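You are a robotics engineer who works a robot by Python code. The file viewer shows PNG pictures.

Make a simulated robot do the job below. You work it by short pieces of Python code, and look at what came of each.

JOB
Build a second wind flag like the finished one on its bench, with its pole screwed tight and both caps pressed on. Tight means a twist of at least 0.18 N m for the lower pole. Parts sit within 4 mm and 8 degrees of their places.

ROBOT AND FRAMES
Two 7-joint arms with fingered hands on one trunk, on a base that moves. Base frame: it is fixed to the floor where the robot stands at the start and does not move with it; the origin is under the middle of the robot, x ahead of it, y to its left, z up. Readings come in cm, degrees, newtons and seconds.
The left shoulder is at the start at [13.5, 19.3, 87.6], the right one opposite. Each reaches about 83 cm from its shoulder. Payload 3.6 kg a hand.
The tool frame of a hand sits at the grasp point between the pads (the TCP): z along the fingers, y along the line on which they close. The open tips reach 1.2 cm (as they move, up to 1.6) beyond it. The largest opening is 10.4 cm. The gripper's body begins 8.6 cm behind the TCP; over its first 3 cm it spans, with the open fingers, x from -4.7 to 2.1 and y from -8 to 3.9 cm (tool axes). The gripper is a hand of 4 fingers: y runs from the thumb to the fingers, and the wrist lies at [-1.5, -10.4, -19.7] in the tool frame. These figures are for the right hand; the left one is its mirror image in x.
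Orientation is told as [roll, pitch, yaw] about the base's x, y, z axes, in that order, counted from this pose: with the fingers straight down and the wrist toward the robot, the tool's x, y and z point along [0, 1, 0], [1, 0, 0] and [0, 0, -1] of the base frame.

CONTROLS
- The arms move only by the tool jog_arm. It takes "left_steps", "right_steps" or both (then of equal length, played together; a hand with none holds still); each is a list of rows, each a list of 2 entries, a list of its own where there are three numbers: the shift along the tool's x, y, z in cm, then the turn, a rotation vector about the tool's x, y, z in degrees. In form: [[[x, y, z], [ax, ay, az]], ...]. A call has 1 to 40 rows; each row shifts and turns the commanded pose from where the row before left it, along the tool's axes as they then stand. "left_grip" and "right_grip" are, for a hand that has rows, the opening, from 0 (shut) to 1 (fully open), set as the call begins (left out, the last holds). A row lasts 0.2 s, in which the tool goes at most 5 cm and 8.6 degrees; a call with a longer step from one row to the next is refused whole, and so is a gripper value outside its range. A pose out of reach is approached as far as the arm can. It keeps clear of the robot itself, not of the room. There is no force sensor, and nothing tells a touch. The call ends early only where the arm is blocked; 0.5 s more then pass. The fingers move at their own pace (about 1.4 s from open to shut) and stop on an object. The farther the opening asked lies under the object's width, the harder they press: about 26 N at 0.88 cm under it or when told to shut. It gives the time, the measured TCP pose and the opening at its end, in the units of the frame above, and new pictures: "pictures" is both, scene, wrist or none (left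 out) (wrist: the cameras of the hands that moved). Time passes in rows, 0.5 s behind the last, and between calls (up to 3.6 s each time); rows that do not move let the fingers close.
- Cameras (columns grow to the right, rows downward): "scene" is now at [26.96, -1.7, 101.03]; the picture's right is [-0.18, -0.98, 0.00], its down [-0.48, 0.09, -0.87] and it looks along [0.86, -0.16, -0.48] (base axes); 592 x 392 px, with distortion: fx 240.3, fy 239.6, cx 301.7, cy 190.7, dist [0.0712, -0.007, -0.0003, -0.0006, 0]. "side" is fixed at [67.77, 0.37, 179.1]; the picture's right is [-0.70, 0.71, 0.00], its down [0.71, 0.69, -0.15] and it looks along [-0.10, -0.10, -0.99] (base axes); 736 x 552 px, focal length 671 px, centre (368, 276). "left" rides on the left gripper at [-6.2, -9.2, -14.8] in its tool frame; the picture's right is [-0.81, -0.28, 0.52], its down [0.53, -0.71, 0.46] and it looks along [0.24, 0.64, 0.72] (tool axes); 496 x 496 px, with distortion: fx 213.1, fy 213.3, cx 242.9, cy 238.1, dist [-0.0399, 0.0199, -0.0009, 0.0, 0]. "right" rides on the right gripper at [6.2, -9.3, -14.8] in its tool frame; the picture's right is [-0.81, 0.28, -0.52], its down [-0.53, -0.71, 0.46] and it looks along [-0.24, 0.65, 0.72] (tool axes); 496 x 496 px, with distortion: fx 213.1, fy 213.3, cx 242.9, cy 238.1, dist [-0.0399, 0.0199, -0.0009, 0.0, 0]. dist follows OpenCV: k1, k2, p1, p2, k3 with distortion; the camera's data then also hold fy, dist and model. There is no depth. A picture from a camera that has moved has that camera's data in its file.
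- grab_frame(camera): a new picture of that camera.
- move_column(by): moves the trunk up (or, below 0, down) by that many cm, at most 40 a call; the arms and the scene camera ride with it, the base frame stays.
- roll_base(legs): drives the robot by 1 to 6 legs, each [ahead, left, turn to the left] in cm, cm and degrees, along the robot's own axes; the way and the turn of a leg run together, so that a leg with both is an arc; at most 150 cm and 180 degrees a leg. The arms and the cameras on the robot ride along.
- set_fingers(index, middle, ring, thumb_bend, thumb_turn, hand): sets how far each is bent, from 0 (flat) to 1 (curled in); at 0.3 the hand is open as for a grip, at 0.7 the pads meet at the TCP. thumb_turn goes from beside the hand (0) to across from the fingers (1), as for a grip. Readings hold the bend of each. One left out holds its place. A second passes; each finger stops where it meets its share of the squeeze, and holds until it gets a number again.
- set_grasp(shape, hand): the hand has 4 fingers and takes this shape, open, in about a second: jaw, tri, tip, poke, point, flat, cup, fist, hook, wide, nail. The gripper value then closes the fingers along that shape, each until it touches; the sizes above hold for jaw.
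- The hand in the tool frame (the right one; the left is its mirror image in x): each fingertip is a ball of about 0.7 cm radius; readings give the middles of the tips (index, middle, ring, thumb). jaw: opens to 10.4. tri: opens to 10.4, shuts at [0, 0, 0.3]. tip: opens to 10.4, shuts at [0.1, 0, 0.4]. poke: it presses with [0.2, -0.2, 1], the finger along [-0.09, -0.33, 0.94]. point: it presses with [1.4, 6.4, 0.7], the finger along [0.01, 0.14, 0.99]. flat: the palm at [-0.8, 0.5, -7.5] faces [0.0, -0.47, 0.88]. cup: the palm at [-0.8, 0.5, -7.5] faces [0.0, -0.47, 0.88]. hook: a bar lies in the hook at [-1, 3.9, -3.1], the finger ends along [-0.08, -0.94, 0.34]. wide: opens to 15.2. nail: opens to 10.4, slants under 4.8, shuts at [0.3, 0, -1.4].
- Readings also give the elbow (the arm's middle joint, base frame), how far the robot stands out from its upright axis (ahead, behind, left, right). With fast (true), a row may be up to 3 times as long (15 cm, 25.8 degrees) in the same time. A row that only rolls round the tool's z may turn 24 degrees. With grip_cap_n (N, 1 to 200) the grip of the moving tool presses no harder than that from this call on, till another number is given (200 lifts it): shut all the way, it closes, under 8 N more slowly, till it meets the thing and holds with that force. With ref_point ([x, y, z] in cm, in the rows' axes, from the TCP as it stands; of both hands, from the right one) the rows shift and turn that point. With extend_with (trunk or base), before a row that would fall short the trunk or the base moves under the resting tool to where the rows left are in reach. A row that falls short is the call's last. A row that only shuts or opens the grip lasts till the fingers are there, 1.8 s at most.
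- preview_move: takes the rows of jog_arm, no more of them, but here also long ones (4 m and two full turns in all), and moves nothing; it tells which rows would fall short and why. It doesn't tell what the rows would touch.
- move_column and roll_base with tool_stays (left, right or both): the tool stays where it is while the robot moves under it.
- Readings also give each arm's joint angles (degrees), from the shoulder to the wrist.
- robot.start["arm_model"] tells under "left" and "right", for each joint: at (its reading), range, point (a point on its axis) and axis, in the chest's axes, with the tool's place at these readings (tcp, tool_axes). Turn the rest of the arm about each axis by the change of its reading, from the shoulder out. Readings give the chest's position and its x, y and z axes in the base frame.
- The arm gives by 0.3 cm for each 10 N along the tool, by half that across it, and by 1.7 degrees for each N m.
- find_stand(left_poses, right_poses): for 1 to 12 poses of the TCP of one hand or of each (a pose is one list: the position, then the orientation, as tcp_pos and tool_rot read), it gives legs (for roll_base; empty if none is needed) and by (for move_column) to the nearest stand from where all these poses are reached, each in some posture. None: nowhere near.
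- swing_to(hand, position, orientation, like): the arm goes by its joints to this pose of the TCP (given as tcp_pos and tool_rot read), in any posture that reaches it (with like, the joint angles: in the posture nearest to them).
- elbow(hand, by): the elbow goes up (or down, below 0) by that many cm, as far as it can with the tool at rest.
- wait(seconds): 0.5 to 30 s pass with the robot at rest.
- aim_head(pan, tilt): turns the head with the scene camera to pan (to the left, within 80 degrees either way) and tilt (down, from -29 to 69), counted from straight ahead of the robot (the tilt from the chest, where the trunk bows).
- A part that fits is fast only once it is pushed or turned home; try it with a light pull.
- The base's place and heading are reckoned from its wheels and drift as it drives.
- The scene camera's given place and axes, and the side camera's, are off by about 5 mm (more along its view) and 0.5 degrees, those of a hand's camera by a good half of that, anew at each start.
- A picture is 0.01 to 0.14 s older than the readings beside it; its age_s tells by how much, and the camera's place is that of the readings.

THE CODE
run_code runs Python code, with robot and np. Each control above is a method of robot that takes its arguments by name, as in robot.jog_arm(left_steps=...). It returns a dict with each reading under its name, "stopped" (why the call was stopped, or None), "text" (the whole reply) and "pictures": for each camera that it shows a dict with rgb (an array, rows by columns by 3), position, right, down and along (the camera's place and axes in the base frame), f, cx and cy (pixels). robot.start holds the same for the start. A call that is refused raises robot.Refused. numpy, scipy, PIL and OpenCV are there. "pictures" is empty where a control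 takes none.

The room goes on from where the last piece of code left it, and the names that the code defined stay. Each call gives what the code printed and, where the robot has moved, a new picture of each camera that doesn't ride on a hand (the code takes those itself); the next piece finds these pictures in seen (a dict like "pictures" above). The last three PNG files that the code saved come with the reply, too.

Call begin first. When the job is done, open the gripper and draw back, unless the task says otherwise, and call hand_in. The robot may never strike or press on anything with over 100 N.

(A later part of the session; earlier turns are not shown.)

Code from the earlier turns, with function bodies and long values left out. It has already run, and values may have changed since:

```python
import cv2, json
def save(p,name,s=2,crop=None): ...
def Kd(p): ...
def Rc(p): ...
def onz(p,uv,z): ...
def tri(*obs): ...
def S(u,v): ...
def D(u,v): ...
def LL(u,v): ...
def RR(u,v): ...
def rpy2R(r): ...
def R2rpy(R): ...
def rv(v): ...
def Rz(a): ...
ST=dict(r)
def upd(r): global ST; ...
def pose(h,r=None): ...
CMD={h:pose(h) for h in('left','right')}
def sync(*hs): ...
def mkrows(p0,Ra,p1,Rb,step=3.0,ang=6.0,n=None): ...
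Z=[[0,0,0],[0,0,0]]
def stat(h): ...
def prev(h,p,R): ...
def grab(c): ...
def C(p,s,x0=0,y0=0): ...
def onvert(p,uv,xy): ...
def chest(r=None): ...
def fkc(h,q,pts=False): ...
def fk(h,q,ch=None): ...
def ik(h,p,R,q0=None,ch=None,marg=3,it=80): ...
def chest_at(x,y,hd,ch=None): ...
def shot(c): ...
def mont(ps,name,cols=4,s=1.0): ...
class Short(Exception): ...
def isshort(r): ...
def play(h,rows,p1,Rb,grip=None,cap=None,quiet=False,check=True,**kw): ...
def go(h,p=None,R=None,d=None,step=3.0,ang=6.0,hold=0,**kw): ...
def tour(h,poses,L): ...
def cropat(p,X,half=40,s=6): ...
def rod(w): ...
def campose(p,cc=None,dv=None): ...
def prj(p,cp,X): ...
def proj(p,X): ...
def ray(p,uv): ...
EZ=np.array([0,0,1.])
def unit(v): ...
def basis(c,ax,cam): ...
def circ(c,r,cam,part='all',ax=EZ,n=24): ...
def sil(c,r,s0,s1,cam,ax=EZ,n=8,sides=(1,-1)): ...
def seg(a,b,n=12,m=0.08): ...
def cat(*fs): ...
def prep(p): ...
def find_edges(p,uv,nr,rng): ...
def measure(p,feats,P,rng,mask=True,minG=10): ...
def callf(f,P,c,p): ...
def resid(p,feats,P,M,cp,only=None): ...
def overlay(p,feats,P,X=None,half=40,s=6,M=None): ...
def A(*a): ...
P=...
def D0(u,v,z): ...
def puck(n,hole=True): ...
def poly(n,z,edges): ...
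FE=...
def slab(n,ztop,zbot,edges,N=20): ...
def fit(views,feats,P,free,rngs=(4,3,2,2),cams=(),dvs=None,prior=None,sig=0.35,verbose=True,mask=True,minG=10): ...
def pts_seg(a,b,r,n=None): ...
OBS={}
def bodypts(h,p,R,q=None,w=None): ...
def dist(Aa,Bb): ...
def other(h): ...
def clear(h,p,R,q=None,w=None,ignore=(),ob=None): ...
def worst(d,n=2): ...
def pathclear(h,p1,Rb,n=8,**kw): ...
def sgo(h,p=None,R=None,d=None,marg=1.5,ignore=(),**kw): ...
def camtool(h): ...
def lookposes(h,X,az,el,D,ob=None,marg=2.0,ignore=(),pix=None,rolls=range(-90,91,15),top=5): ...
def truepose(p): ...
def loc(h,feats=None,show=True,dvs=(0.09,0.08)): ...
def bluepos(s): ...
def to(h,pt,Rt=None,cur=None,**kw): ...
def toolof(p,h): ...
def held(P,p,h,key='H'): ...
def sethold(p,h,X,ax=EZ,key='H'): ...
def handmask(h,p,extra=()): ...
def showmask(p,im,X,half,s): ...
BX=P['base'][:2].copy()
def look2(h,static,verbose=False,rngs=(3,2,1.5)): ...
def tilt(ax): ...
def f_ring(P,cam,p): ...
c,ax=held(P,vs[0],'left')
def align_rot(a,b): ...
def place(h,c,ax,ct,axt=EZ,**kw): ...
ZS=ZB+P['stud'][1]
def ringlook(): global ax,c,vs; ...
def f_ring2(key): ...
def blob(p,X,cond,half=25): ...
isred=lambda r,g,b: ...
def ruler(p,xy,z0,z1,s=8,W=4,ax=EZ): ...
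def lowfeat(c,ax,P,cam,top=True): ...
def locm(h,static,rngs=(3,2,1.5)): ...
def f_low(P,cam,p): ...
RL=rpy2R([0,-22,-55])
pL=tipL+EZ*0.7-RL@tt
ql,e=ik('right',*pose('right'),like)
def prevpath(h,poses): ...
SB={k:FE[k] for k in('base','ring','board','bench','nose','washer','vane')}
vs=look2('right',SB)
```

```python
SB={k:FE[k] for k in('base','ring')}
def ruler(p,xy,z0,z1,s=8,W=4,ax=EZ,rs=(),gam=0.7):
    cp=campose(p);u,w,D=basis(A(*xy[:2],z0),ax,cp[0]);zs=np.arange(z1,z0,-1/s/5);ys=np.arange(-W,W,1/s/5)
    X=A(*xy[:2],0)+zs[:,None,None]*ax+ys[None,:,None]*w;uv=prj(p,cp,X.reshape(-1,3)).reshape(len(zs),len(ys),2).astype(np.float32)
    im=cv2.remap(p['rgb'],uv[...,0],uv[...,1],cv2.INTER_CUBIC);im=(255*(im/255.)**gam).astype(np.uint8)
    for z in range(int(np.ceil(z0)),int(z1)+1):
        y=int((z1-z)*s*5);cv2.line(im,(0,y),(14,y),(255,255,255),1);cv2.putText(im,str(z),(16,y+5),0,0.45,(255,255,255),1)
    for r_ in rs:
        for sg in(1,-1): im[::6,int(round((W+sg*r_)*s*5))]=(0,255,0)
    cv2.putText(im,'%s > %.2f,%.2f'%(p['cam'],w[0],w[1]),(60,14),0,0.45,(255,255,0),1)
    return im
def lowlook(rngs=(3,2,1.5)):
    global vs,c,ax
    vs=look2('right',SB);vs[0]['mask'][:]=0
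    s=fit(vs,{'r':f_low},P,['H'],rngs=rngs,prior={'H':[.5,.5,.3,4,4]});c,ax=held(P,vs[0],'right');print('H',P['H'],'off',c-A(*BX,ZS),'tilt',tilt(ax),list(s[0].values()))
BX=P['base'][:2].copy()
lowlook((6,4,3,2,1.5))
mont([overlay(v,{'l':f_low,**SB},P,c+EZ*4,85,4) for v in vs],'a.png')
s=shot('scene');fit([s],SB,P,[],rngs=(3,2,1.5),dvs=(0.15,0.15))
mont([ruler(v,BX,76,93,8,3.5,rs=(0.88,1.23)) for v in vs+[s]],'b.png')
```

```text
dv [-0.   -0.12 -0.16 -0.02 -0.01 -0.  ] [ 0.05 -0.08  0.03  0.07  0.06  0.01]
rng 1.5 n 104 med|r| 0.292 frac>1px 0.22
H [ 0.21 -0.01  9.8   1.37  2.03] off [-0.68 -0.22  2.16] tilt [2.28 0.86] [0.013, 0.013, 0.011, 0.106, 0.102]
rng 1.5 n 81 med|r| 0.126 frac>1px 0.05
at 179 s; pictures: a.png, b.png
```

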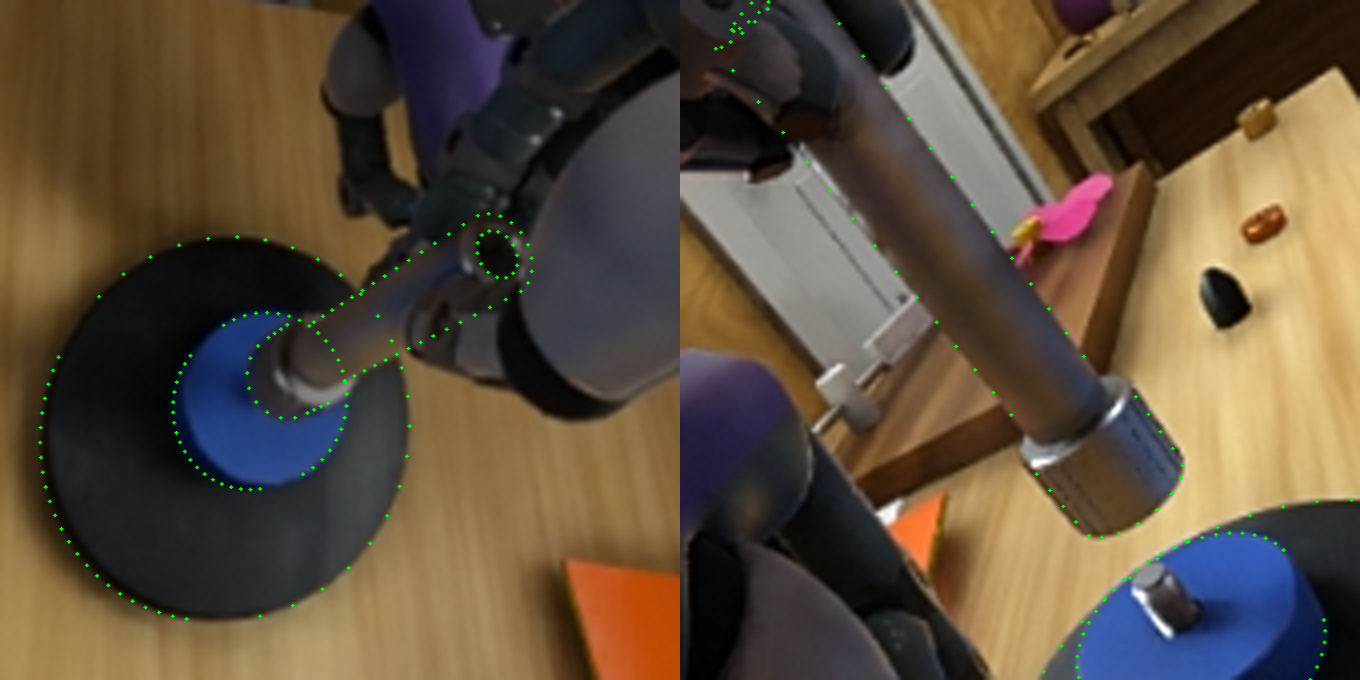

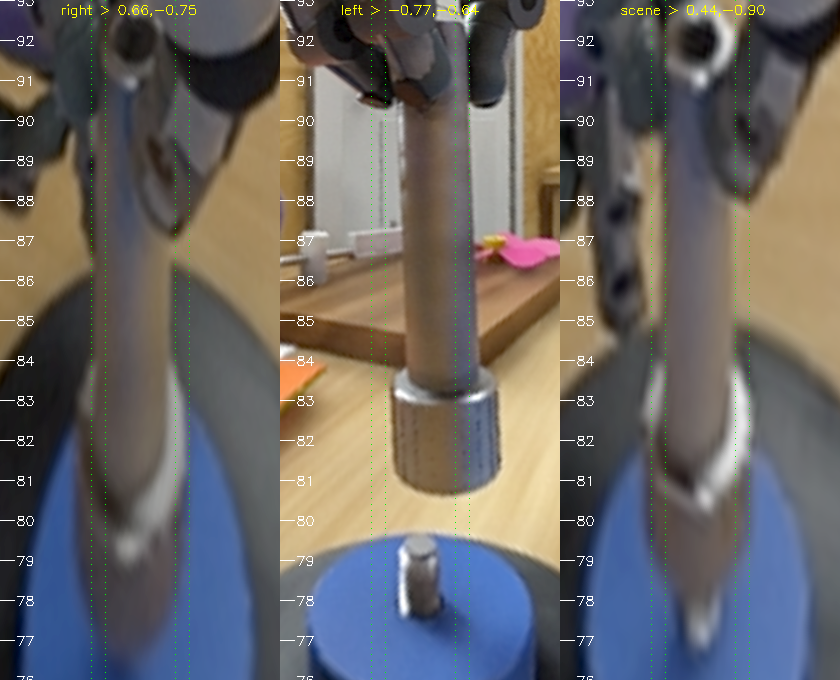

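```python
def f_low(P,cam,p):
    c,ax=held(P,p,'right');r,L,rf,hf,rb=P['lowd']
    if p['cam']=='right': return cat(sil(c,r,3.0,6.5,cam,ax,10),sil(c,rf,0.3,hf-0.3,cam,ax,5),circ(c,rf,cam,'near',ax,24),circ(c+ax*L,rb,cam,'all',ax,14))
    return cat(sil(c,r,2.6,8.3,cam,ax,14),sil(c,rf,0.3,hf-0.3,cam,ax,5),circ(c,rf,cam,'near',ax,16))
fit(vs,{'r':f_low},P,['H',('lowd',(0,2,4))],rngs=(2,1.5),prior={'H':[.5,.5,.3,4,4],'lowd':0.1});print(P['lowd']);c,ax=held(P,vs[0],'right');print(c-A(*BX,ZS),tilt(ax))
place('right',c,ax,[*BX,ZS+0.6],step=0.5,hold=1);lowlook()
place('right',c,ax,[*BX,ZS+0.3],step=0.5,hold=1);lowlook()
s=shot('scene');fit([s],SB,P,[],rngs=(3,2,1.5),dvs=(0.15,0.15))
mont([ruler(v,BX,76,91,10,3,rs=(0.88,1.28)) for v in vs+[s]],'b.png')
```

```text
rng 1.5 n 100 med|r| 0.202 frac>1px 0.03
[ 0.89 10.88  1.3   2.    0.51]
[-0.65 -0.22  2.19] [2.09 0.79]
right p [57.39  9.05 89.82] rpy [-1.6 -1.1 75.4] err [-0.31 -0.01 -0.09] [-0.14  0.26  0.38] w 0.89 q [99.2, 35.1, -66.3, 125.7, -118.0, 74.8, -154.8]
dv [-0.07 -0.1  -0.02 -0.02  0.01 -0.  ] [ 0.05 -0.08  0.04  0.04  0.04  0.01]
rng 1.5 n 89 med|r| 0.232 frac>1px 0.03
H [ 0.21 -0.14  9.85  1.22  1.83] off [-0.05 -0.01  0.64] tilt [ 0.38 -0.15] [0.012, 0.011, 0.014, 0.11, 0.111]
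right p [57.5   8.98 89.28] rpy [-2.  -1.4 75.3] err [-0.19 -0.12 -0.29] [0.2  0.17 0.28] w 0.89 q [98.8, 34.9, -66.8, 125.7, -119.2, 74.5, -154.8]
dv [ 0.04 -0.03  0.03  0.01 -0.01  0.  ] [ 0.06 -0.07  0.04  0.05  0.04  0.01]
rng 1.5 n 91 med|r| 0.204 frac>1px 0.04
H [ 0.41 -0.05  9.78  1.47  1.82] off [0.08 0.15 0.21] tilt [-0.04 -0.11] [0.012, 0.011, 0.015, 0.104, 0.106]
rng 1.5 n 84 med|r| 0.115 frac>1px 0.02
at 181 s; pictures: scene, side, b.png
```

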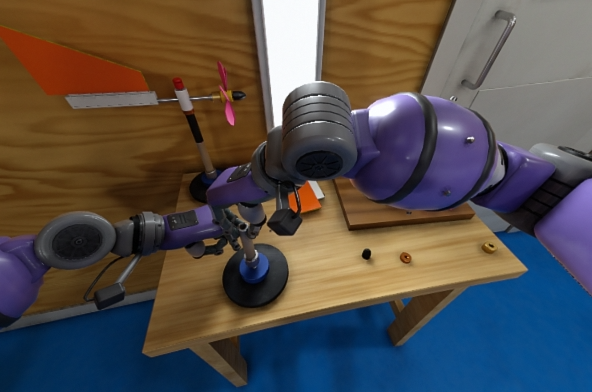

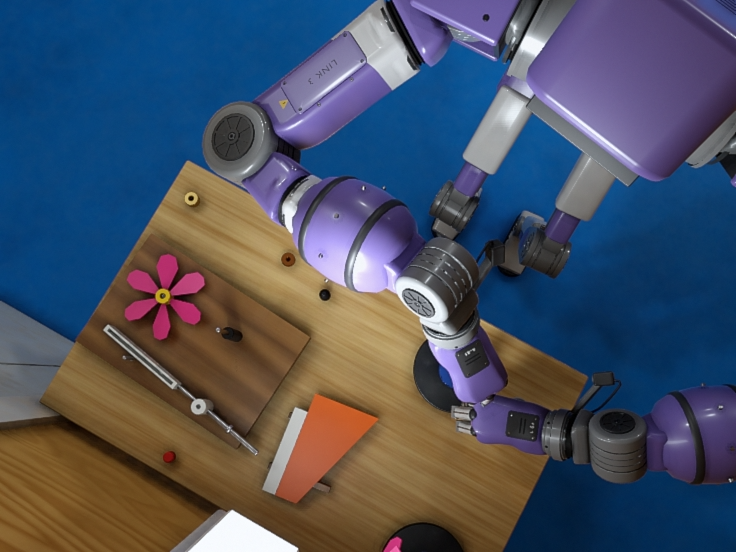

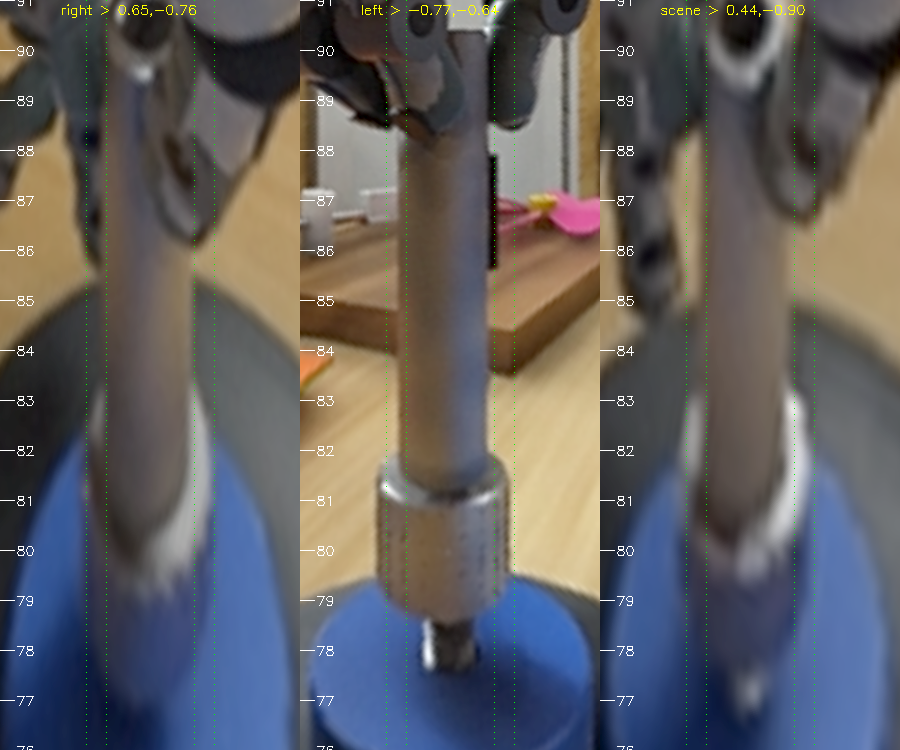

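```python
for i in range(4):
    e=c[:2]-BX
    if np.linalg.norm(e)<0.05: break
    go('right',d=[*(-0.8*e),0],hold=1,quiet=True);lowlook()
go('right',d=[0,0,-0.6],step=0.15,hold=1);lowlook()
mont([ruler(v,BX,76,91,10,3,rs=(0.88,1.28)) for v in vs],'b.png')
```

```text
dv [-0.03 -0.05 -0.13 -0.01 -0.    0.  ] [ 0.06 -0.08  0.04  0.05  0.04  0.01]
rng 1.5 n 83 med|r| 0.436 frac>1px 0.19
H [ 0.13 -0.01  9.73  1.57  1.24] off [0.08 0.07 0.22] tilt [-0.57  0.14] [0.013, 0.012, 0.017, 0.131, 0.147]
dv [-0.07 -0.08 -0.02  0.01  0.01  0.  ] [ 0.05 -0.08  0.04  0.05  0.04  0.01]
rng 1.5 n 90 med|r| 0.236 frac>1px 0.01
H [0.19 0.02 9.76 1.32 1.69] off [ 0.01 -0.04  0.29] tilt [-0.19 -0.22] [0.012, 0.011, 0.015, 0.109, 0.111]
right p [57.25  9.1  88.95] rpy [-2.  -1.4 75.3] err [-0.3   0.18 -0.02] [0.2  0.17 0.28] w 0.88 q [98.2, 35.2, -67.1, 126.1, -120.0, 74.1, -154.6]
dv [-0.03  0.03 -0.09  0.02  0.01 -0.  ] [ 0.05 -0.08  0.03  0.05  0.04  0.01]
rng 1.5 n 88 med|r| 0.279 frac>1px 0.07
H [ 0.16 -0.28  9.8   1.62  1.37] off [-0.06  0.06 -0.25] tilt [-0.42  0.13] [0.013, 0.011, 0.018, 0.123, 0.122]
at 184 s; pictures: scene, side, b.png
```

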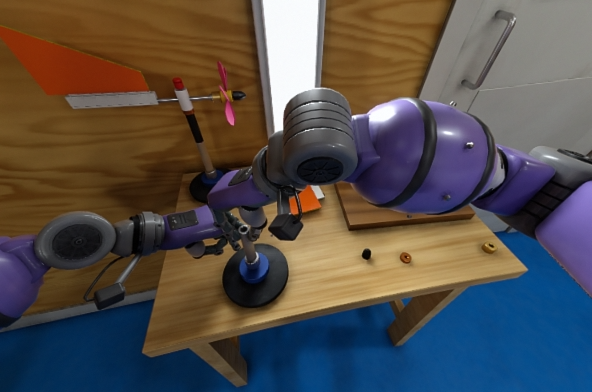

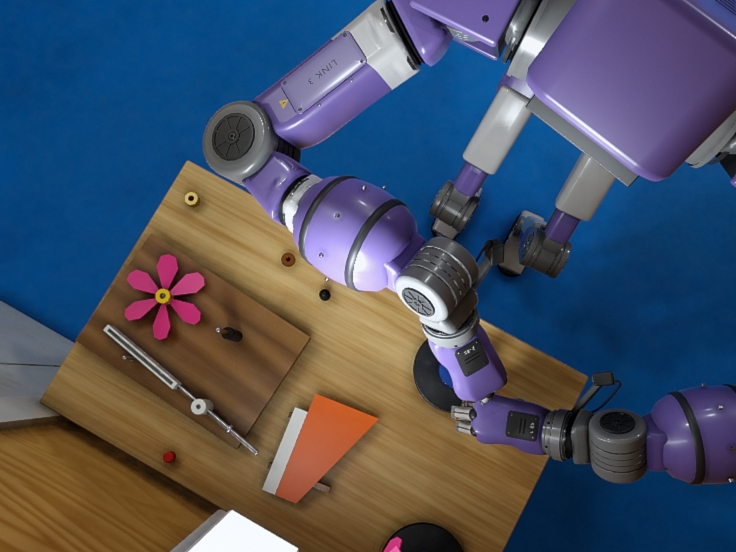

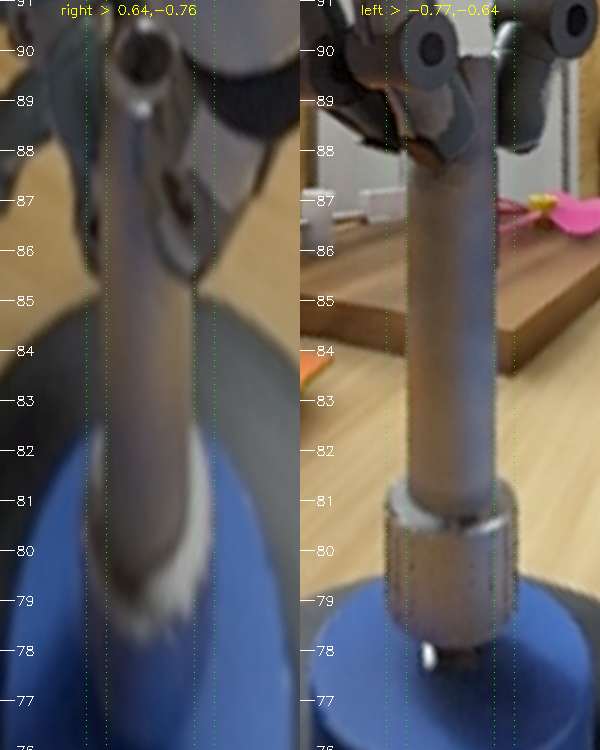

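```python
P['lw']=A(*BX,79.05,0,0)
def f_lw(P,cam):
    v=P['lw'];c=v[:3];ax=rod([v[3],v[4],0])@EZ;r,L,rf,hf,rb=P['lowd']
    return cat(sil(c,r,2.6,8.0,cam,ax,14),sil(c,rf,0.3,hf-0.3,cam,ax,5),circ(c,rf,cam,'near',ax,30))
def lowz():
    global pl
    pl=shot('left');pl['mask']=handmask('left',pl);fit([pl],SB,P,[],rngs=(3,2,1.5),dvs=(0.09,0.08),verbose=False)
    P['lw'][:2]=BX;P['lw'][3:]=0
    fit([pl],{'l':f_lw},P,['lw'],rngs=(4,2,1.5),prior={'lw':[.02,.02,1,1,1]},verbose=False)
    print('pole foot',P['lw'][:3]-A(*BX,0),P['lw'][3:],'cmd z',CMD['right'][0][2].round(2),'read z',pose('right')[0][2]);return P['lw'][2]
z=lowz()
for i in range(5):
    go('right',d=[0,0,-0.2],hold=1,quiet=True);z1=lowz()
    if z-z1<0.07: break
    z=z1
save(ruler(pl,BX,76,91,10,3,rs=(0.88,1.28)),'b.png',1)
```

```text
pole foot [-0.01 -0.   79.04] [-0.82 -0.88] cmd z 88.97 read z 88.95
pole foot [-0.01  0.   78.91] [-0.83 -0.88] cmd z 88.77 read z 88.86
pole foot [-0.01  0.   78.69] [-0.14 -0.  ] cmd z 88.57 read z 88.56
pole foot [-0.01  0.   78.69] [-0.16  0.1 ] cmd z 88.37 read z 88.33
at 185 s; pictures: scene, side, b.png
```

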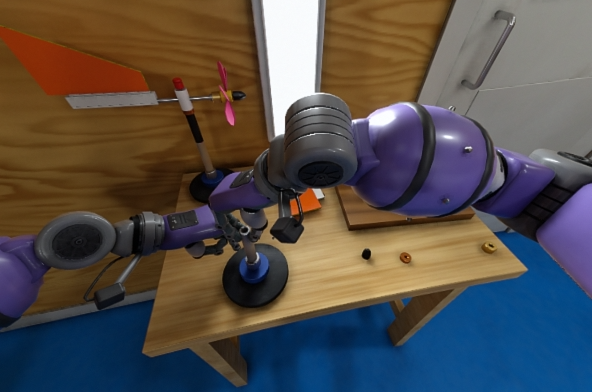

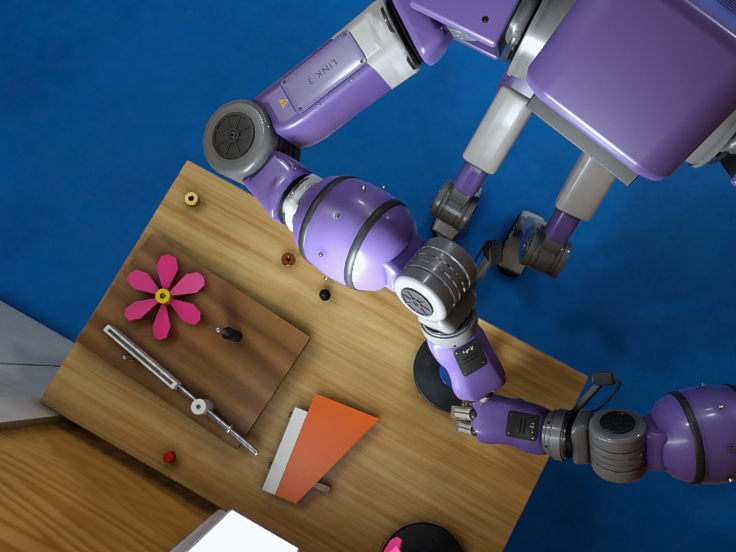

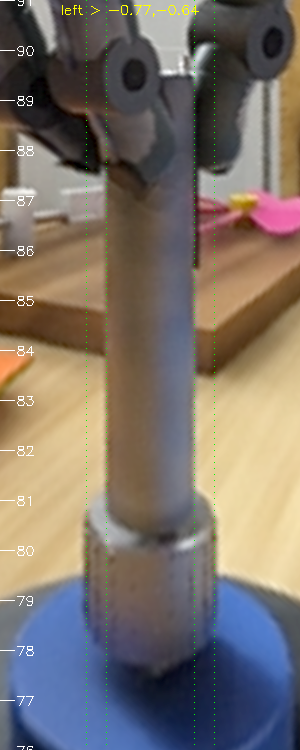

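```python
go('right',d=[0,0,0.1],hold=1,quiet=True)
to('left',pL+[0,0,0.6],RL,step=0.6,hold=1)
for i in range(4):
    go('left',d=[0,0,-0.3],hold=1);pt,Rt=pose('left');print(ST['left_fingertips'][0],pt+Rt@A(*ST['left_fingertips'][0]))
lowz();save(pl,'a.png',2)
```

```text
left p [60.66 13.55 77.15] rpy [  0.1 -22.3 -55. ] err [ 0.05  0.   -0.08] [ 0.13 -0.36  0.05] w 0.0 q [82.6, 53.4, -73.9, 106.4, 101.1, -28.2, -45.1]
left p [60.65 13.32 76.74] rpy [  0.1 -22.3 -55.1] err [ 0.04 -0.23 -0.19] [ 0.13 -0.36 -0.05] w 0.0 q [82.1, 53.0, -74.0, 106.1, 101.0, -27.9, -45.5]
[-0.34, 0.11, 0.29] [60.49 12.95 76.51]
left p [60.51 13.52 76.63] rpy [ -0.1 -22.5 -55. ] err [-0.1  -0.03  0.  ] [-0.14 -0.32 -0.02] w 0.0 q [81.8, 53.0, -73.8, 105.8, 101.5, -27.9, -46.2]
[-0.19, 0.12, 0.32] [60.49 13.22 76.38]
left p [60.56 13.49 76.62] rpy [  0.  -22.5 -55.1] err [-0.05 -0.06  0.29] [-0.09 -0.4  -0.09] w 0.0 q [81.6, 52.8, -73.6, 105.5, 101.8, -27.9, -46.6]
[-0.24, 0.01, 0.25] [60.42 13.27 76.39]
left p [60.72 13.49 76.59] rpy [  0.  -22.6 -55. ] err [ 0.11 -0.06  0.56] [-0.17 -0.46  0.01] w 0.0 q [81.4, 52.7, -73.4, 105.3, 102.1, -27.9, -47.1]
[-0.25, -0.13, 0.19] [60.49 13.39 76.36]
pole foot [-0.    0.   78.69] [-0.1   0.05] cmd z 88.47 read z 88.35
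at 189 s; pictures: scene, side, a.png
```

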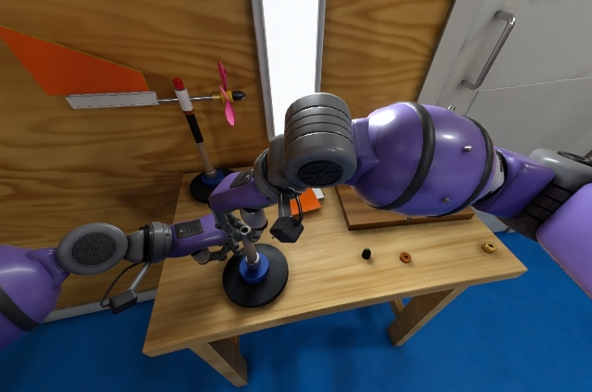

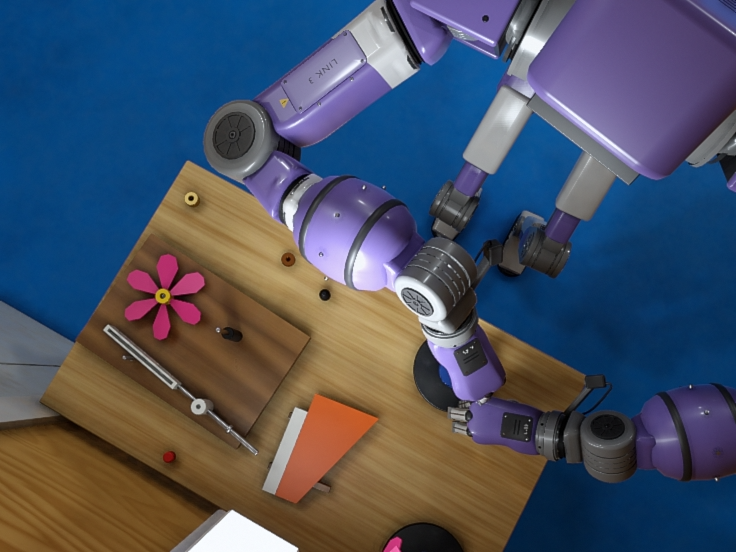

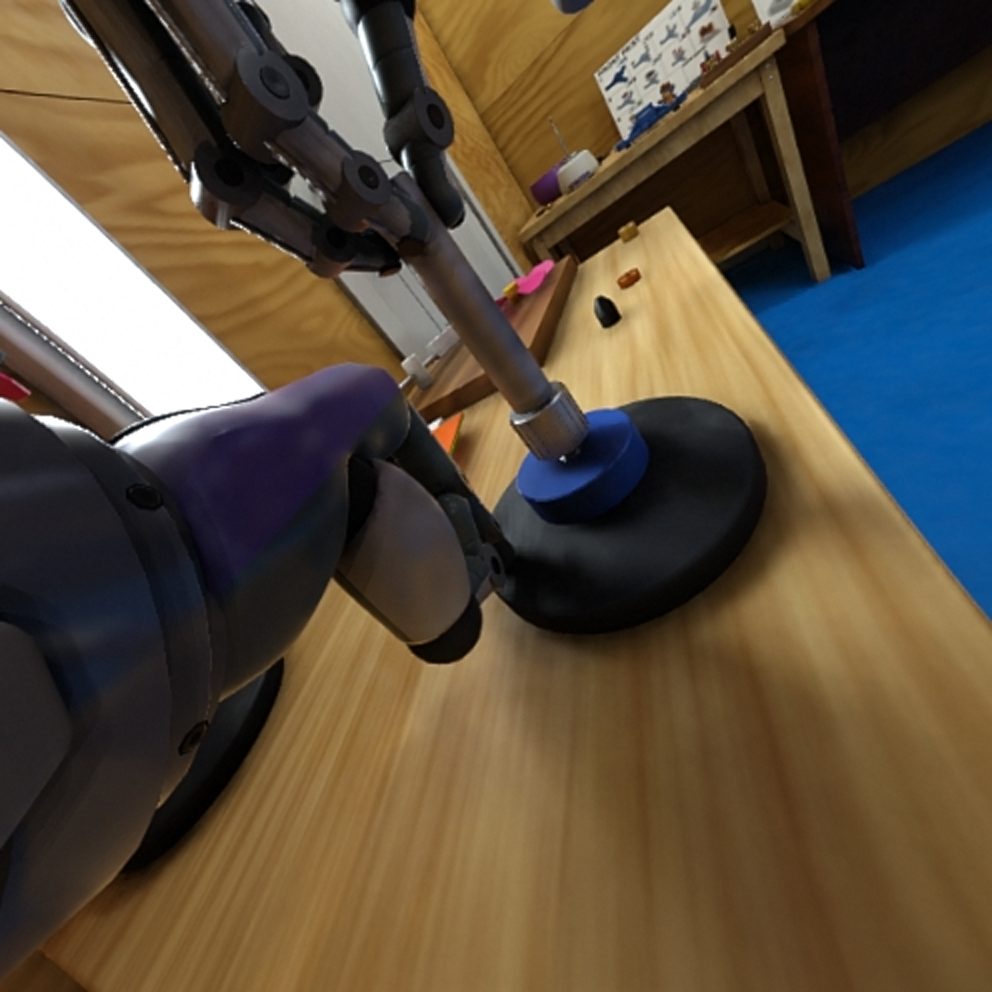

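```python
def turn(h,deg,dz=0,off=(0,0.15,0),dxy=(0,0),ang=6,**kw):
    p0,Ra=CMD[h];c0=p0+Ra@A(*off);n=int(np.ceil(abs(deg)/ang));rows=[];p,R=p0,Ra
    for i in range(1,n+1):
        Rn=Rz(deg*i/n)@Ra;pn=c0+A(*dxy,dz)*i/n-Rn@A(*off);rows+=mkrows(p,R,pn,Rn,n=1);p,R=pn,Rn
    return play(h,rows+[Z],p,R,**kw)
for i in range(4):
    pt,Rt=pose('right');e=(pt+Rt@A(0.1,0.05,0.3))[:2]-BX;print('axis err',e)
    turn('right',-30,dz=-0.02,dxy=-0.5*e if np.linalg.norm(e)>0.15 else (0,0));lowz();print(ST['right_fingertips'])
save(ruler(pl,BX,76,91,10,3,rs=(0.88,1.28)),'b.png',1)
```

```text
axis err [-0.24 -0.02]
right p [57.27  8.88 88.46] rpy [-2.1 -1.3 45.1] err [-0.34 -0.08  0.01] [0.11 0.05 0.07] w 0.85 q [97.2, 28.0, -69.9, 130.6, -138.6, 94.2, -120.5]
pole foot [-0.    0.   78.68] [0.12 0.18] cmd z 88.45 read z 88.46
[[0.97, 1.09, 0.33], [-1.01, 1.03, 0.36], [-2.46, -0.47, -6.48], [0.01, -1.18, 0.33]]
axis err [-0.2  -0.01]
right p [57.29  9.06 88.49] rpy [-2.6 -1.4 15.2] err [-0.38  0.02  0.06] [-0.33 -0.24  0.16] w 0.89 q [108.5, 18.8, -82.4, 126.4, -137.3, 110.8, -83.9]
pole foot [-0.01 -0.   78.67] [-0.03  0.11] cmd z 88.43 read z 88.49
[[0.91, 0.99, 0.35], [-0.83, 1.14, 0.38], [-2.46, -0.47, -6.48], [0.01, -1.18, 0.33]]
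axis err [-0.12  0.17]
right p [57.48  9.07 88.53] rpy [ -2.1  -1.4 -15. ] err [-0.25  0.04  0.12] [ 0.07 -0.17 -0.03] w 0.95 q [121.8, 9.3, -94.3, 115.5, -118.3, 115.4, -47.9]
pole foot [-0.01  0.   78.67] [0.07 0.15] cmd z 88.41 read z 88.53
[[0.9, 0.99, 0.28], [-0.8, 1.12, 0.3], [-2.46, -0.47, -6.48], [0.1, -1.32, 0.27]]
axis err [0.12 0.15]
right p [57.44  9.07 88.49] rpy [ -2.1  -1.5 -44.8] err [-0.27  0.05  0.1 ] [-0.09 -0.26  0.17] w 0.98 q [131.0, 1.1, -102.2, 101.3, -95.5, 113.5, -21.7]
pole foot [-0.01 -0.   78.65] [0.05 0.07] cmd z 88.39 read z 88.49
[[0.92, 1.09, 0.32], [-0.98, 1.11, 0.33], [-2.46, -0.47, -6.48], [0.1, -1.32, 0.27]]
at 195 s; pictures: scene, side, b.png
```

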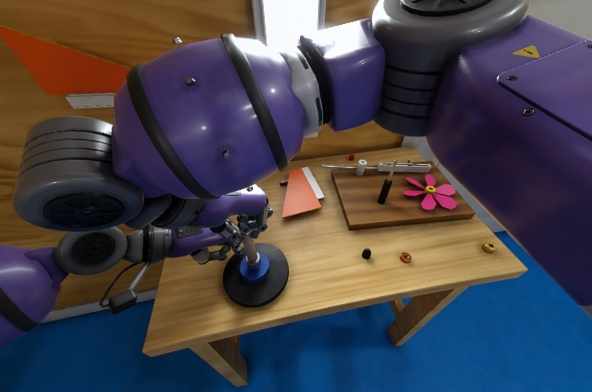

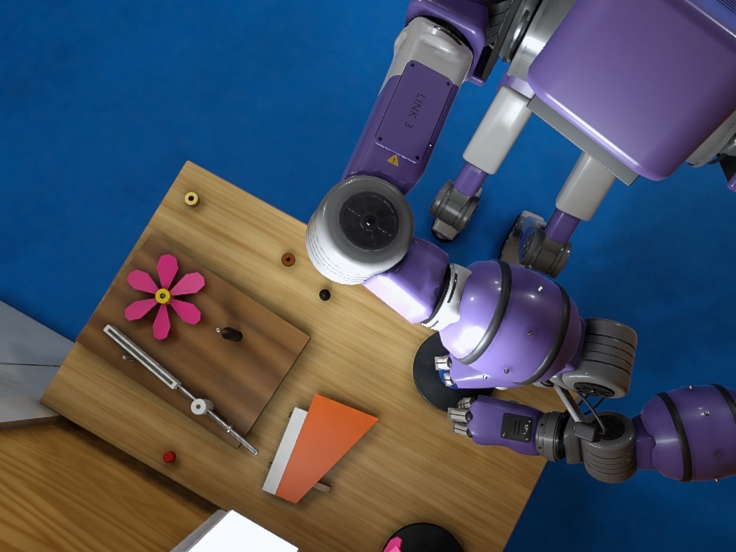

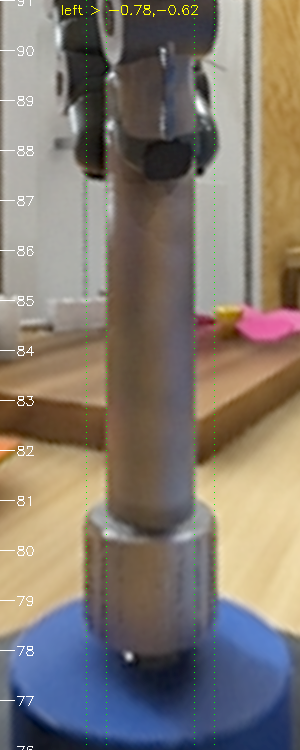

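```python
def axerr():
    pt,Rt=pose('right');return (pt+Rt@A(0.1,0.05,0.3))[:2]-BX
def yawnow(): return R2rpy(CMD['right'][1])[2]
def rewind(y1=85,zrel=9.75):
    go('right',grip=0.38,hold=1,quiet=True)
    d=y1-yawnow()
    for k in range(2): turn('right',d/2,dxy=-axerr(),ang=8,quiet=True)
    for k in range(3):
        Rg=rpy2R([0,0,y1]);tg=A(*BX,P['lw'][2]+zrel)-Rg@A(0.1,0.05,0)
        if k>0 and np.linalg.norm(tg-pose('right')[0])<0.15: break
        to('right',tg,Rg if k==0 else None,hold=1,quiet=True)
    print('axis err before grip',axerr())
def stroke(total=-140,n=4,cap=15,press=0.12,dz=-0.02):
    go('right',grip=0.0,cap=cap,hold=1,quiet=True)
    go('right',d=[0,0,-press],quiet=True)
    for i in range(n):
        e=axerr();turn('right',total/n,dz=dz,dxy=-0.5*e if np.linalg.norm(e)>0.15 else (0,0),quiet=True)
    stat('right');return lowz()
rewind();lowz();stroke()
save(ruler(pl,BX,76,91,10,3,rs=(0.88,1.28)),'b.png',1)
```

```text
axis err before grip [-0.12 -0.04]
pole foot [-0.01 -0.   78.67] [0.07 0.23] cmd z 88.3 read z 88.3
right p [57.44  9.15 88.14] rpy [  0.2   0.2 -55. ] err [-0.36  0.18  0.04] [0.29 0.18 0.21] w 0.94 q [138.2, -1.1, -109.9, 98.7, -85.0, 104.3, -13.2]
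pole foot [-0.01 -0.   78.6 ] [0.16 0.11] cmd z 88.1 read z 88.14
at 212 s; pictures: scene, side, b.png
```

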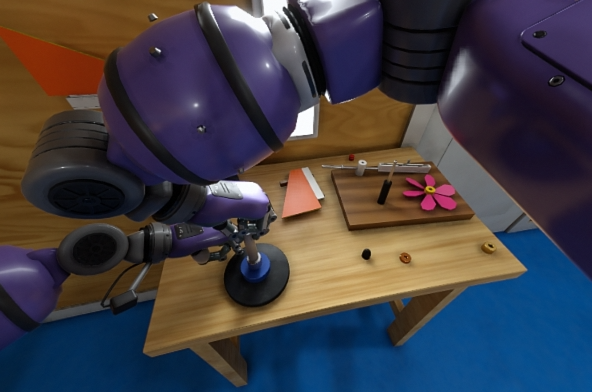

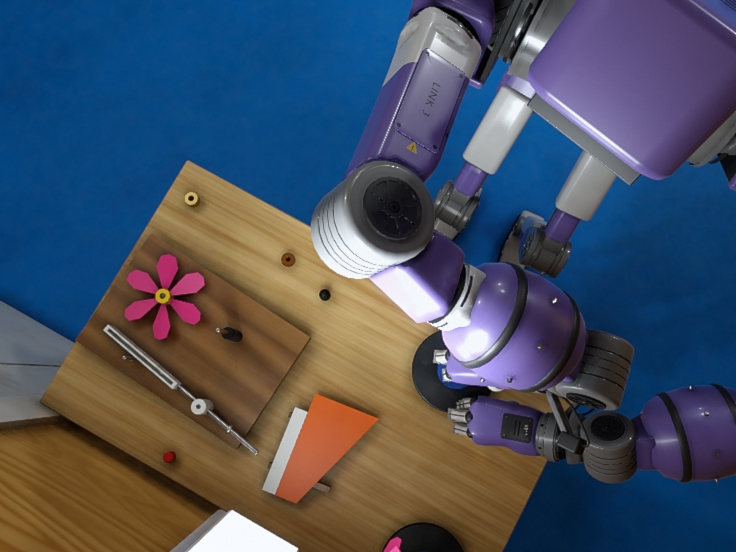

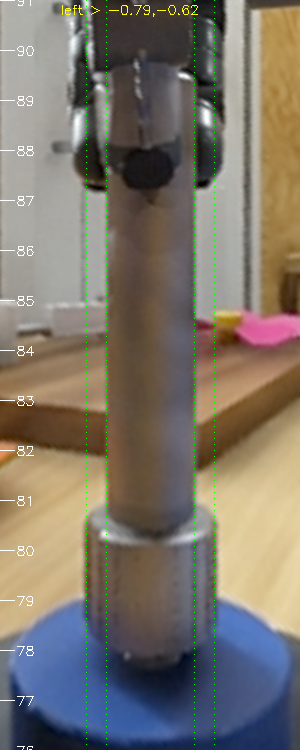

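```python
print(pl['dv'])
SO={k:FE[k] for k in('board','bench','nose','washer','brass')}
def baseloc():
    global BX
    p=shot('left');p['mask']=handmask('left',p);fit([p],SO,P,[],rngs=(3,2,1.5),dvs=(0.09,0.08),verbose=False)
    s=shot('scene');fit([s],{**SO,'v':FE['vane']},P,[],rngs=(3,2,1.5),dvs=(0.15,0.15),verbose=False);sd2=shot('side')
    for v in(p,s,sd2):
        Q={k:x.copy() for k,x in P.items()};fit([v],{'b':FE['base']},Q,[('base',(0,1))],rngs=(4,3,2,1.5),verbose=False);print(v['cam'],Q['base'][:2])
    return p,s,sd2
v3=baseloc();print(BX)
mont([overlay(v,SB,P,[*BX,76],h_,int(400/h_/1)//2*1) for v,h_ in zip(v3,(100,50,50))],'a.png')
```

```text
[-0.12  0.01  0.06  0.07  0.05 -0.01]
left [57.51  8.93]
scene [57.61  8.79]
side [57.61  8.83]
[57.44  8.99]
at 212 s; pictures: a.png
```

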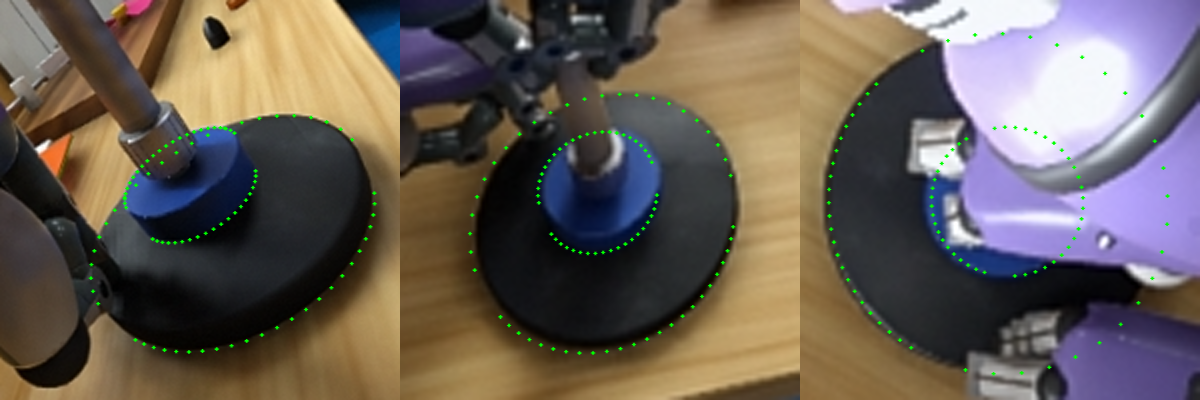

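```python
def setbase(xy):
    global BX
    d=A(*xy)-BX;BX=A(*xy);P['base'][:2]=BX;P['ring'][:2]+=d;OBS['stud'][:,:2]+=d
def trackbase():
    s=shot('scene');fit([s],{**SO,'v':FE['vane']},P,[],rngs=(3,2,1.5),dvs=(0.15,0.15),verbose=False);sd2=shot('side');L=[]
    for v in(s,sd2):
        Q={k:x.copy() for k,x in P.items()};fit([v],{'b':FE['base']},Q,[('base',(0,1))],rngs=(3,2,1.5),verbose=False);L.append(Q['base'][:2].copy())
    print('base',L[0],L[1])
    if np.linalg.norm(L[0]-L[1])<0.25: setbase((L[0]+L[1])/2)
setbase([57.58,8.85])
for k in range(4):
    rewind(85);trackbase();z0=lowz();z=stroke(-130,4,cap=10,press=0.08)
    if z0-z<0.02: print('not sinking');break
save(ruler(pl,BX,76,91,10,3,rs=(0.88,1.28)),'b.png',1)
```

```text
axis err before grip [-0.01 -0.05]
base [57.62  8.79] [57.58  8.82]
pole foot [-0.01 -0.   78.6 ] [0.12 0.2 ] cmd z 88.17 read z 88.23
right p [57.65  8.94 88.07] rpy [  0.2   0.1 -45.1] err [-0.26 -0.04  0.06] [-0.02 -0.05  0.4 ] w 1.06 q [137.0, 0.4, -110.6, 103.2, -91.4, 102.1, -19.0]
pole foot [-0.01 -0.   78.53] [-0.18  0.15] cmd z 88.01 read z 88.07
axis err before grip [ 0.08 -0.03]
base [57.71  8.81] [57.72  8.85]
pole foot [-0.01 -0.   78.53] [-0.03  0.08] cmd z 88.19 read z 88.25
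right p [57.61  8.88 88.19] rpy [  0.5   0.1 -45.4] err [-0.3  -0.16  0.16] [ 0.26 -0.2  -0.  ] w 1.04 q [136.7, 0.8, -109.8, 103.6, -91.7, 102.8, -18.6]
pole foot [-0.01  0.   78.49] [-0.09  0.04] cmd z 88.03 read z 88.19
axis err before grip [-0.06 -0.09]
base [57.7   8.81] [57.7   8.84]
pole foot [-0.01 -0.   78.49] [0.01 0.06] cmd z 87.94 read z 88.22
right p [57.51  8.98 88.18] rpy [  0.5  -0.2 -44.8] err [-0.34 -0.26  0.4 ] [ 0.05 -0.27  0.2 ] w 1.01 q [135.8, 0.6, -109.7, 103.4, -92.8, 103.4, -18.8]
pole foot [-0.    0.   78.44] [-0.08  0.22] cmd z 87.78 read z 88.18
axis err before grip [-0.01 -0.08]
base [57.7   8.86] [57.7   8.92]
pole foot [-0.01  0.   78.43] [0.04 0.18] cmd z 87.95 read z 88.29
right p [57.63  8.89 88.11] rpy [  0.2  -0.1 -44.9] err [-0.28 -0.35  0.32] [-0.02 -0.2   0.2 ] w 0.98 q [135.9, 0.8, -109.6, 103.3, -92.3, 103.2, -19.2]
pole foot [-0.01  0.   78.4 ] [-0.12  0.14] cmd z 87.79 read z 88.11
at 277 s; pictures: scene, side, b.png
```

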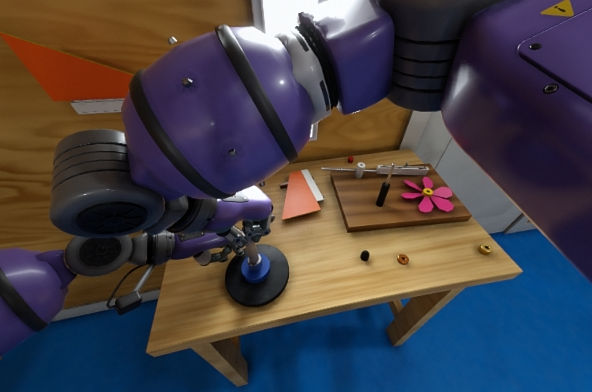

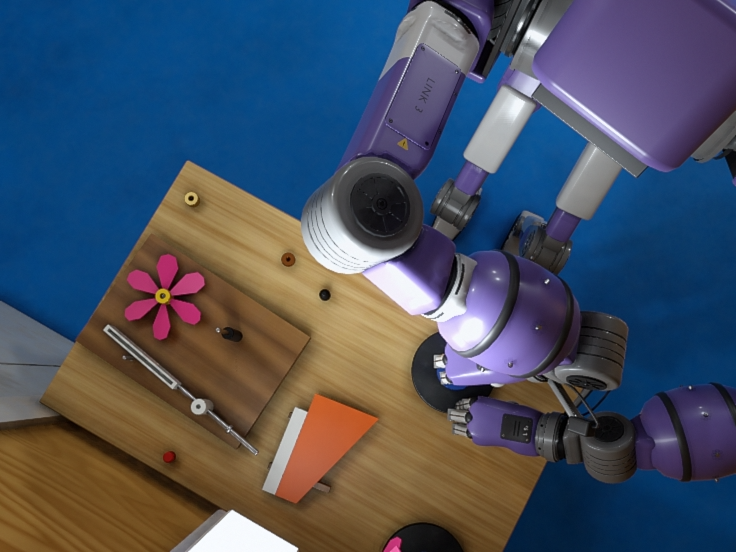

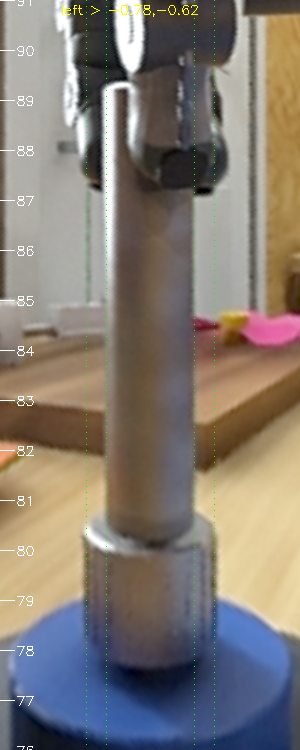

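```python
stat('left');print(ST['chest position'],ST['left_fingertips'][0])
for k in range(5):
    rewind(85);trackbase();z0=lowz();z=stroke(-130,4,cap=10,press=0.05)
    if z0-z<0.02: print('not sinking');break
stat('left');print(ST['chest position'])
save(ruler(pl,BX,76,91,10,3,rs=(0.88,1.28)),'b.png',1)
```

```text
left p [60.93 13.6  76.43] rpy [  0.2 -22.6 -54.9] err [0.32 0.05 0.4 ] [-0.06 -0.61  0.19] w 0.0 q [79.9, 51.8, -73.9, 103.2, 103.7, -27.1, -50.2]
[22.17, -3.62, 112.55] [-0.29, 0.26, 0.44]
axis err before grip [0.04 0.01]
base [57.78  8.83] [57.75  8.83]
pole foot [-0.01 -0.   78.39] [0.07 0.17] cmd z 87.75 read z 88.11
right p [57.52  8.87 88.06] rpy [  0.6   0.1 -45.2] err [-0.3  -0.33  0.44] [ 0.19 -0.41 -0.1 ] w 0.9 q [134.1, 1.1, -109.5, 103.1, -93.9, 103.4, -18.6]
pole foot [-0.01 -0.   78.34] [-0.05  0.18] cmd z 87.62 read z 88.06
axis err before grip [ 0.05 -0.  ]
base [57.76  8.83] [57.73  8.81]
pole foot [-0.    0.   78.34] [0.03 0.15] cmd z 87.72 read z 88.14
right p [57.77  8.91 88.15] rpy [  0.5   0.2 -44.9] err [-0.25 -0.43  0.56] [-0.09 -0.27 -0.  ] w 0.93 q [128.0, 2.8, -104.2, 103.0, -99.1, 109.6, -19.9]
pole foot [-0.01  0.   78.3 ] [-0.02  0.18] cmd z 87.59 read z 88.15
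axis err before grip [0.02 0.14]
base [57.86  8.81] [57.83  8.84]
pole foot [-0.01  0.   78.3 ] [0.15 0.26] cmd z 87.48 read z 88.03
right p [57.83  8.94 87.91] rpy [  0.9   0.  -45.1] err [-0.07 -0.31  0.56] [ 0.05 -0.41 -0.2 ] w 0.72 q [128.3, 2.5, -105.7, 103.0, -99.0, 108.3, -19.2]
pole foot [-0.01 -0.   78.25] [0.06 0.19] cmd z 87.35 read z 87.91
axis err before grip [ 0.07 -0.05]
base [57.84  8.78] [57.82  8.78]
pole foot [-0.01  0.   78.26] [0.03 0.12] cmd z 87.41 read z 87.94
right p [57.8   8.88 87.89] rpy [  0.4  -0.1 -45. ] err [-0.24 -0.52  0.61] [-0.09 -0.27  0.1 ] w 0.73 q [122.7, 3.2, -102.0, 102.2, -103.5, 112.9, -20.5]
pole foot [-0.    0.01 78.22] [-0.64 -0.44] cmd z 87.28 read z 87.89
axis err before grip [0.06 0.13]
base [57.84  8.93] [57.81  8.88]
pole foot [-0.    0.   78.22] [-0.39 -0.41] cmd z 87.31 read z 87.95
right p [57.77  8.83 88.03] rpy [  0.7  -0.6 -44.8] err [-0.21 -0.69  0.85] [-0.09 -0.55  0.1 ] w 0.93 q [121.6, 3.2, -101.3, 102.3, -104.8, 114.1, -20.6]
pole foot [-0.01  0.   78.15] [-0.27 -0.2 ] cmd z 87.18 read z 88.03
left p [60.98 13.61 76.5 ] rpy [  0.3 -22.7 -54.9] err [0.37 0.06 0.47] [-0.09 -0.74  0.23] w 0.0 q [76.8, 50.1, -73.5, 100.0, 106.0, -26.9, -54.8]
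[21.66, -3.65, 114.19]
at 359 s; pictures: scene, side, b.png
```

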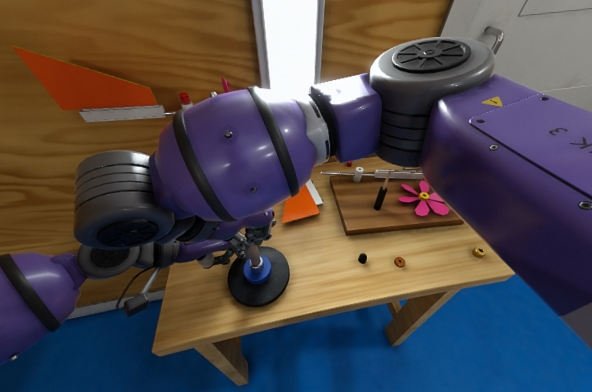

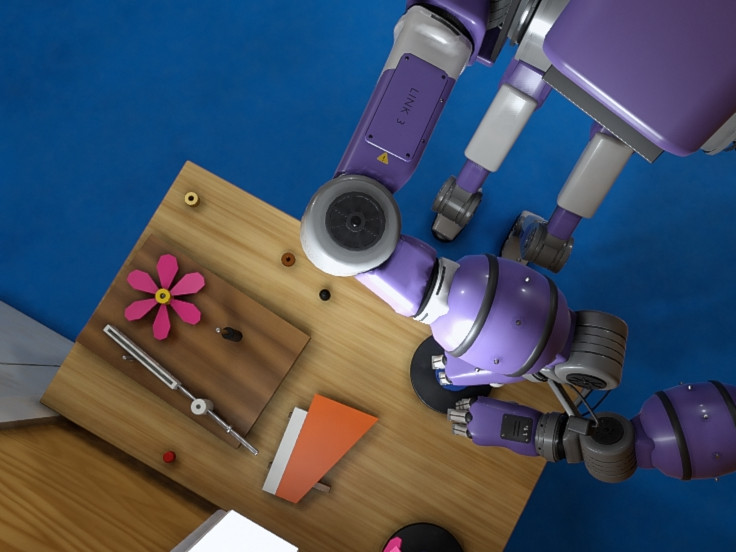

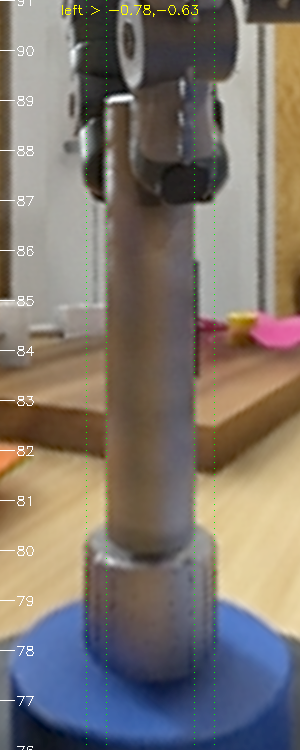

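```python
for k in range(4):
    rewind(85);sync('right');trackbase();z0=lowz();z=stroke(-130,4,cap=10,press=0.05)
    if z0-z<0.02: print('not sinking');break
stat('left');print(ST['chest position'])
save(ruler(pl,BX,76,91,10,3,rs=(0.88,1.28)),'b.png',1);save(cropat(pl,[*BX,78.5],40,10),'a.png',1)
```

```text
axis err before grip [-0.04 -0.07]
base [57.96  8.78] [57.95  8.77]
pole foot [-0.01  0.01 78.16] [-0.57 -0.56] cmd z 87.86 read z 87.86
right p [57.91  8.91 87.92] rpy [  0.   -0.5 -44.9] err [-0.1   0.14  0.19] [-0.21 -0.07  0.2 ] w 0.99 q [121.8, 2.9, -102.0, 101.0, -104.2, 113.3, -21.6]
pole foot [-0.    0.   78.12] [-0.35 -0.33] cmd z 87.73 read z 87.92
axis err before grip [0.02 0.02]
base [57.98  8.77] [57.95  8.79]
pole foot [-0.01  0.   78.12] [-0.55 -0.54] cmd z 87.86 read z 87.86
right p [57.84  8.73 87.78] rpy [ -0.1   0.4 -45.1] err [-0.17 -0.27  0.05] [ 0.    0.28 -0.1 ] w 0.35 q [121.4, 3.6, -101.5, 101.4, -104.2, 113.0, -21.7]
pole foot [ 0.03  0.04 78.02] [-2.27  0.35] cmd z 87.73 read z 87.78
axis err before grip [-0.07  0.09]
base [57.67  9.05] [57.62  9.  ]
pole foot [-0.01 -0.   78.07] [0.19 0.21] cmd z 87.78 read z 87.78
right p [57.35  8.93 87.87] rpy [ -0.1   0.6 -44.9] err [-0.37 -0.41  0.22] [0.21 0.35 0.2 ] w 0.29 q [124.2, 2.4, -104.6, 101.5, -101.3, 109.4, -20.4]
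pole foot [ 0.03  0.02 77.64] [-0.19  0.49] cmd z 87.65 read z 87.87
axis err before grip [ 0.05 -0.14]
base [57.05  9.58] [57.3   8.99]
pole foot [-0.    0.02 77.7 ] [-2.37 -2.4 ] cmd z 87.41 read z 87.41
right p [57.86  8.94 87.59] rpy [ -0.5  -0.2 -45.3] err [ 0.14 -0.23  0.31] [-0.28  0.14 -0.3 ] w 0.15 q [123.5, 2.5, -103.2, 100.7, -102.3, 111.7, -21.5]
pole foot [-0.01 -0.01 77.22] [ 0.51 -0.56] cmd z 87.28 read z 87.59
left p [60.6  13.44 76.37] rpy [  0.1 -22.5 -55.2] err [-0.01 -0.11  0.34] [-0.03 -0.48 -0.15] w 0.0 q [77.2, 50.5, -73.9, 100.4, 106.1, -27.0, -54.6]
[21.71, -3.67, 114.17]
at 426 s; pictures: scene, side, b.png, a.png
```

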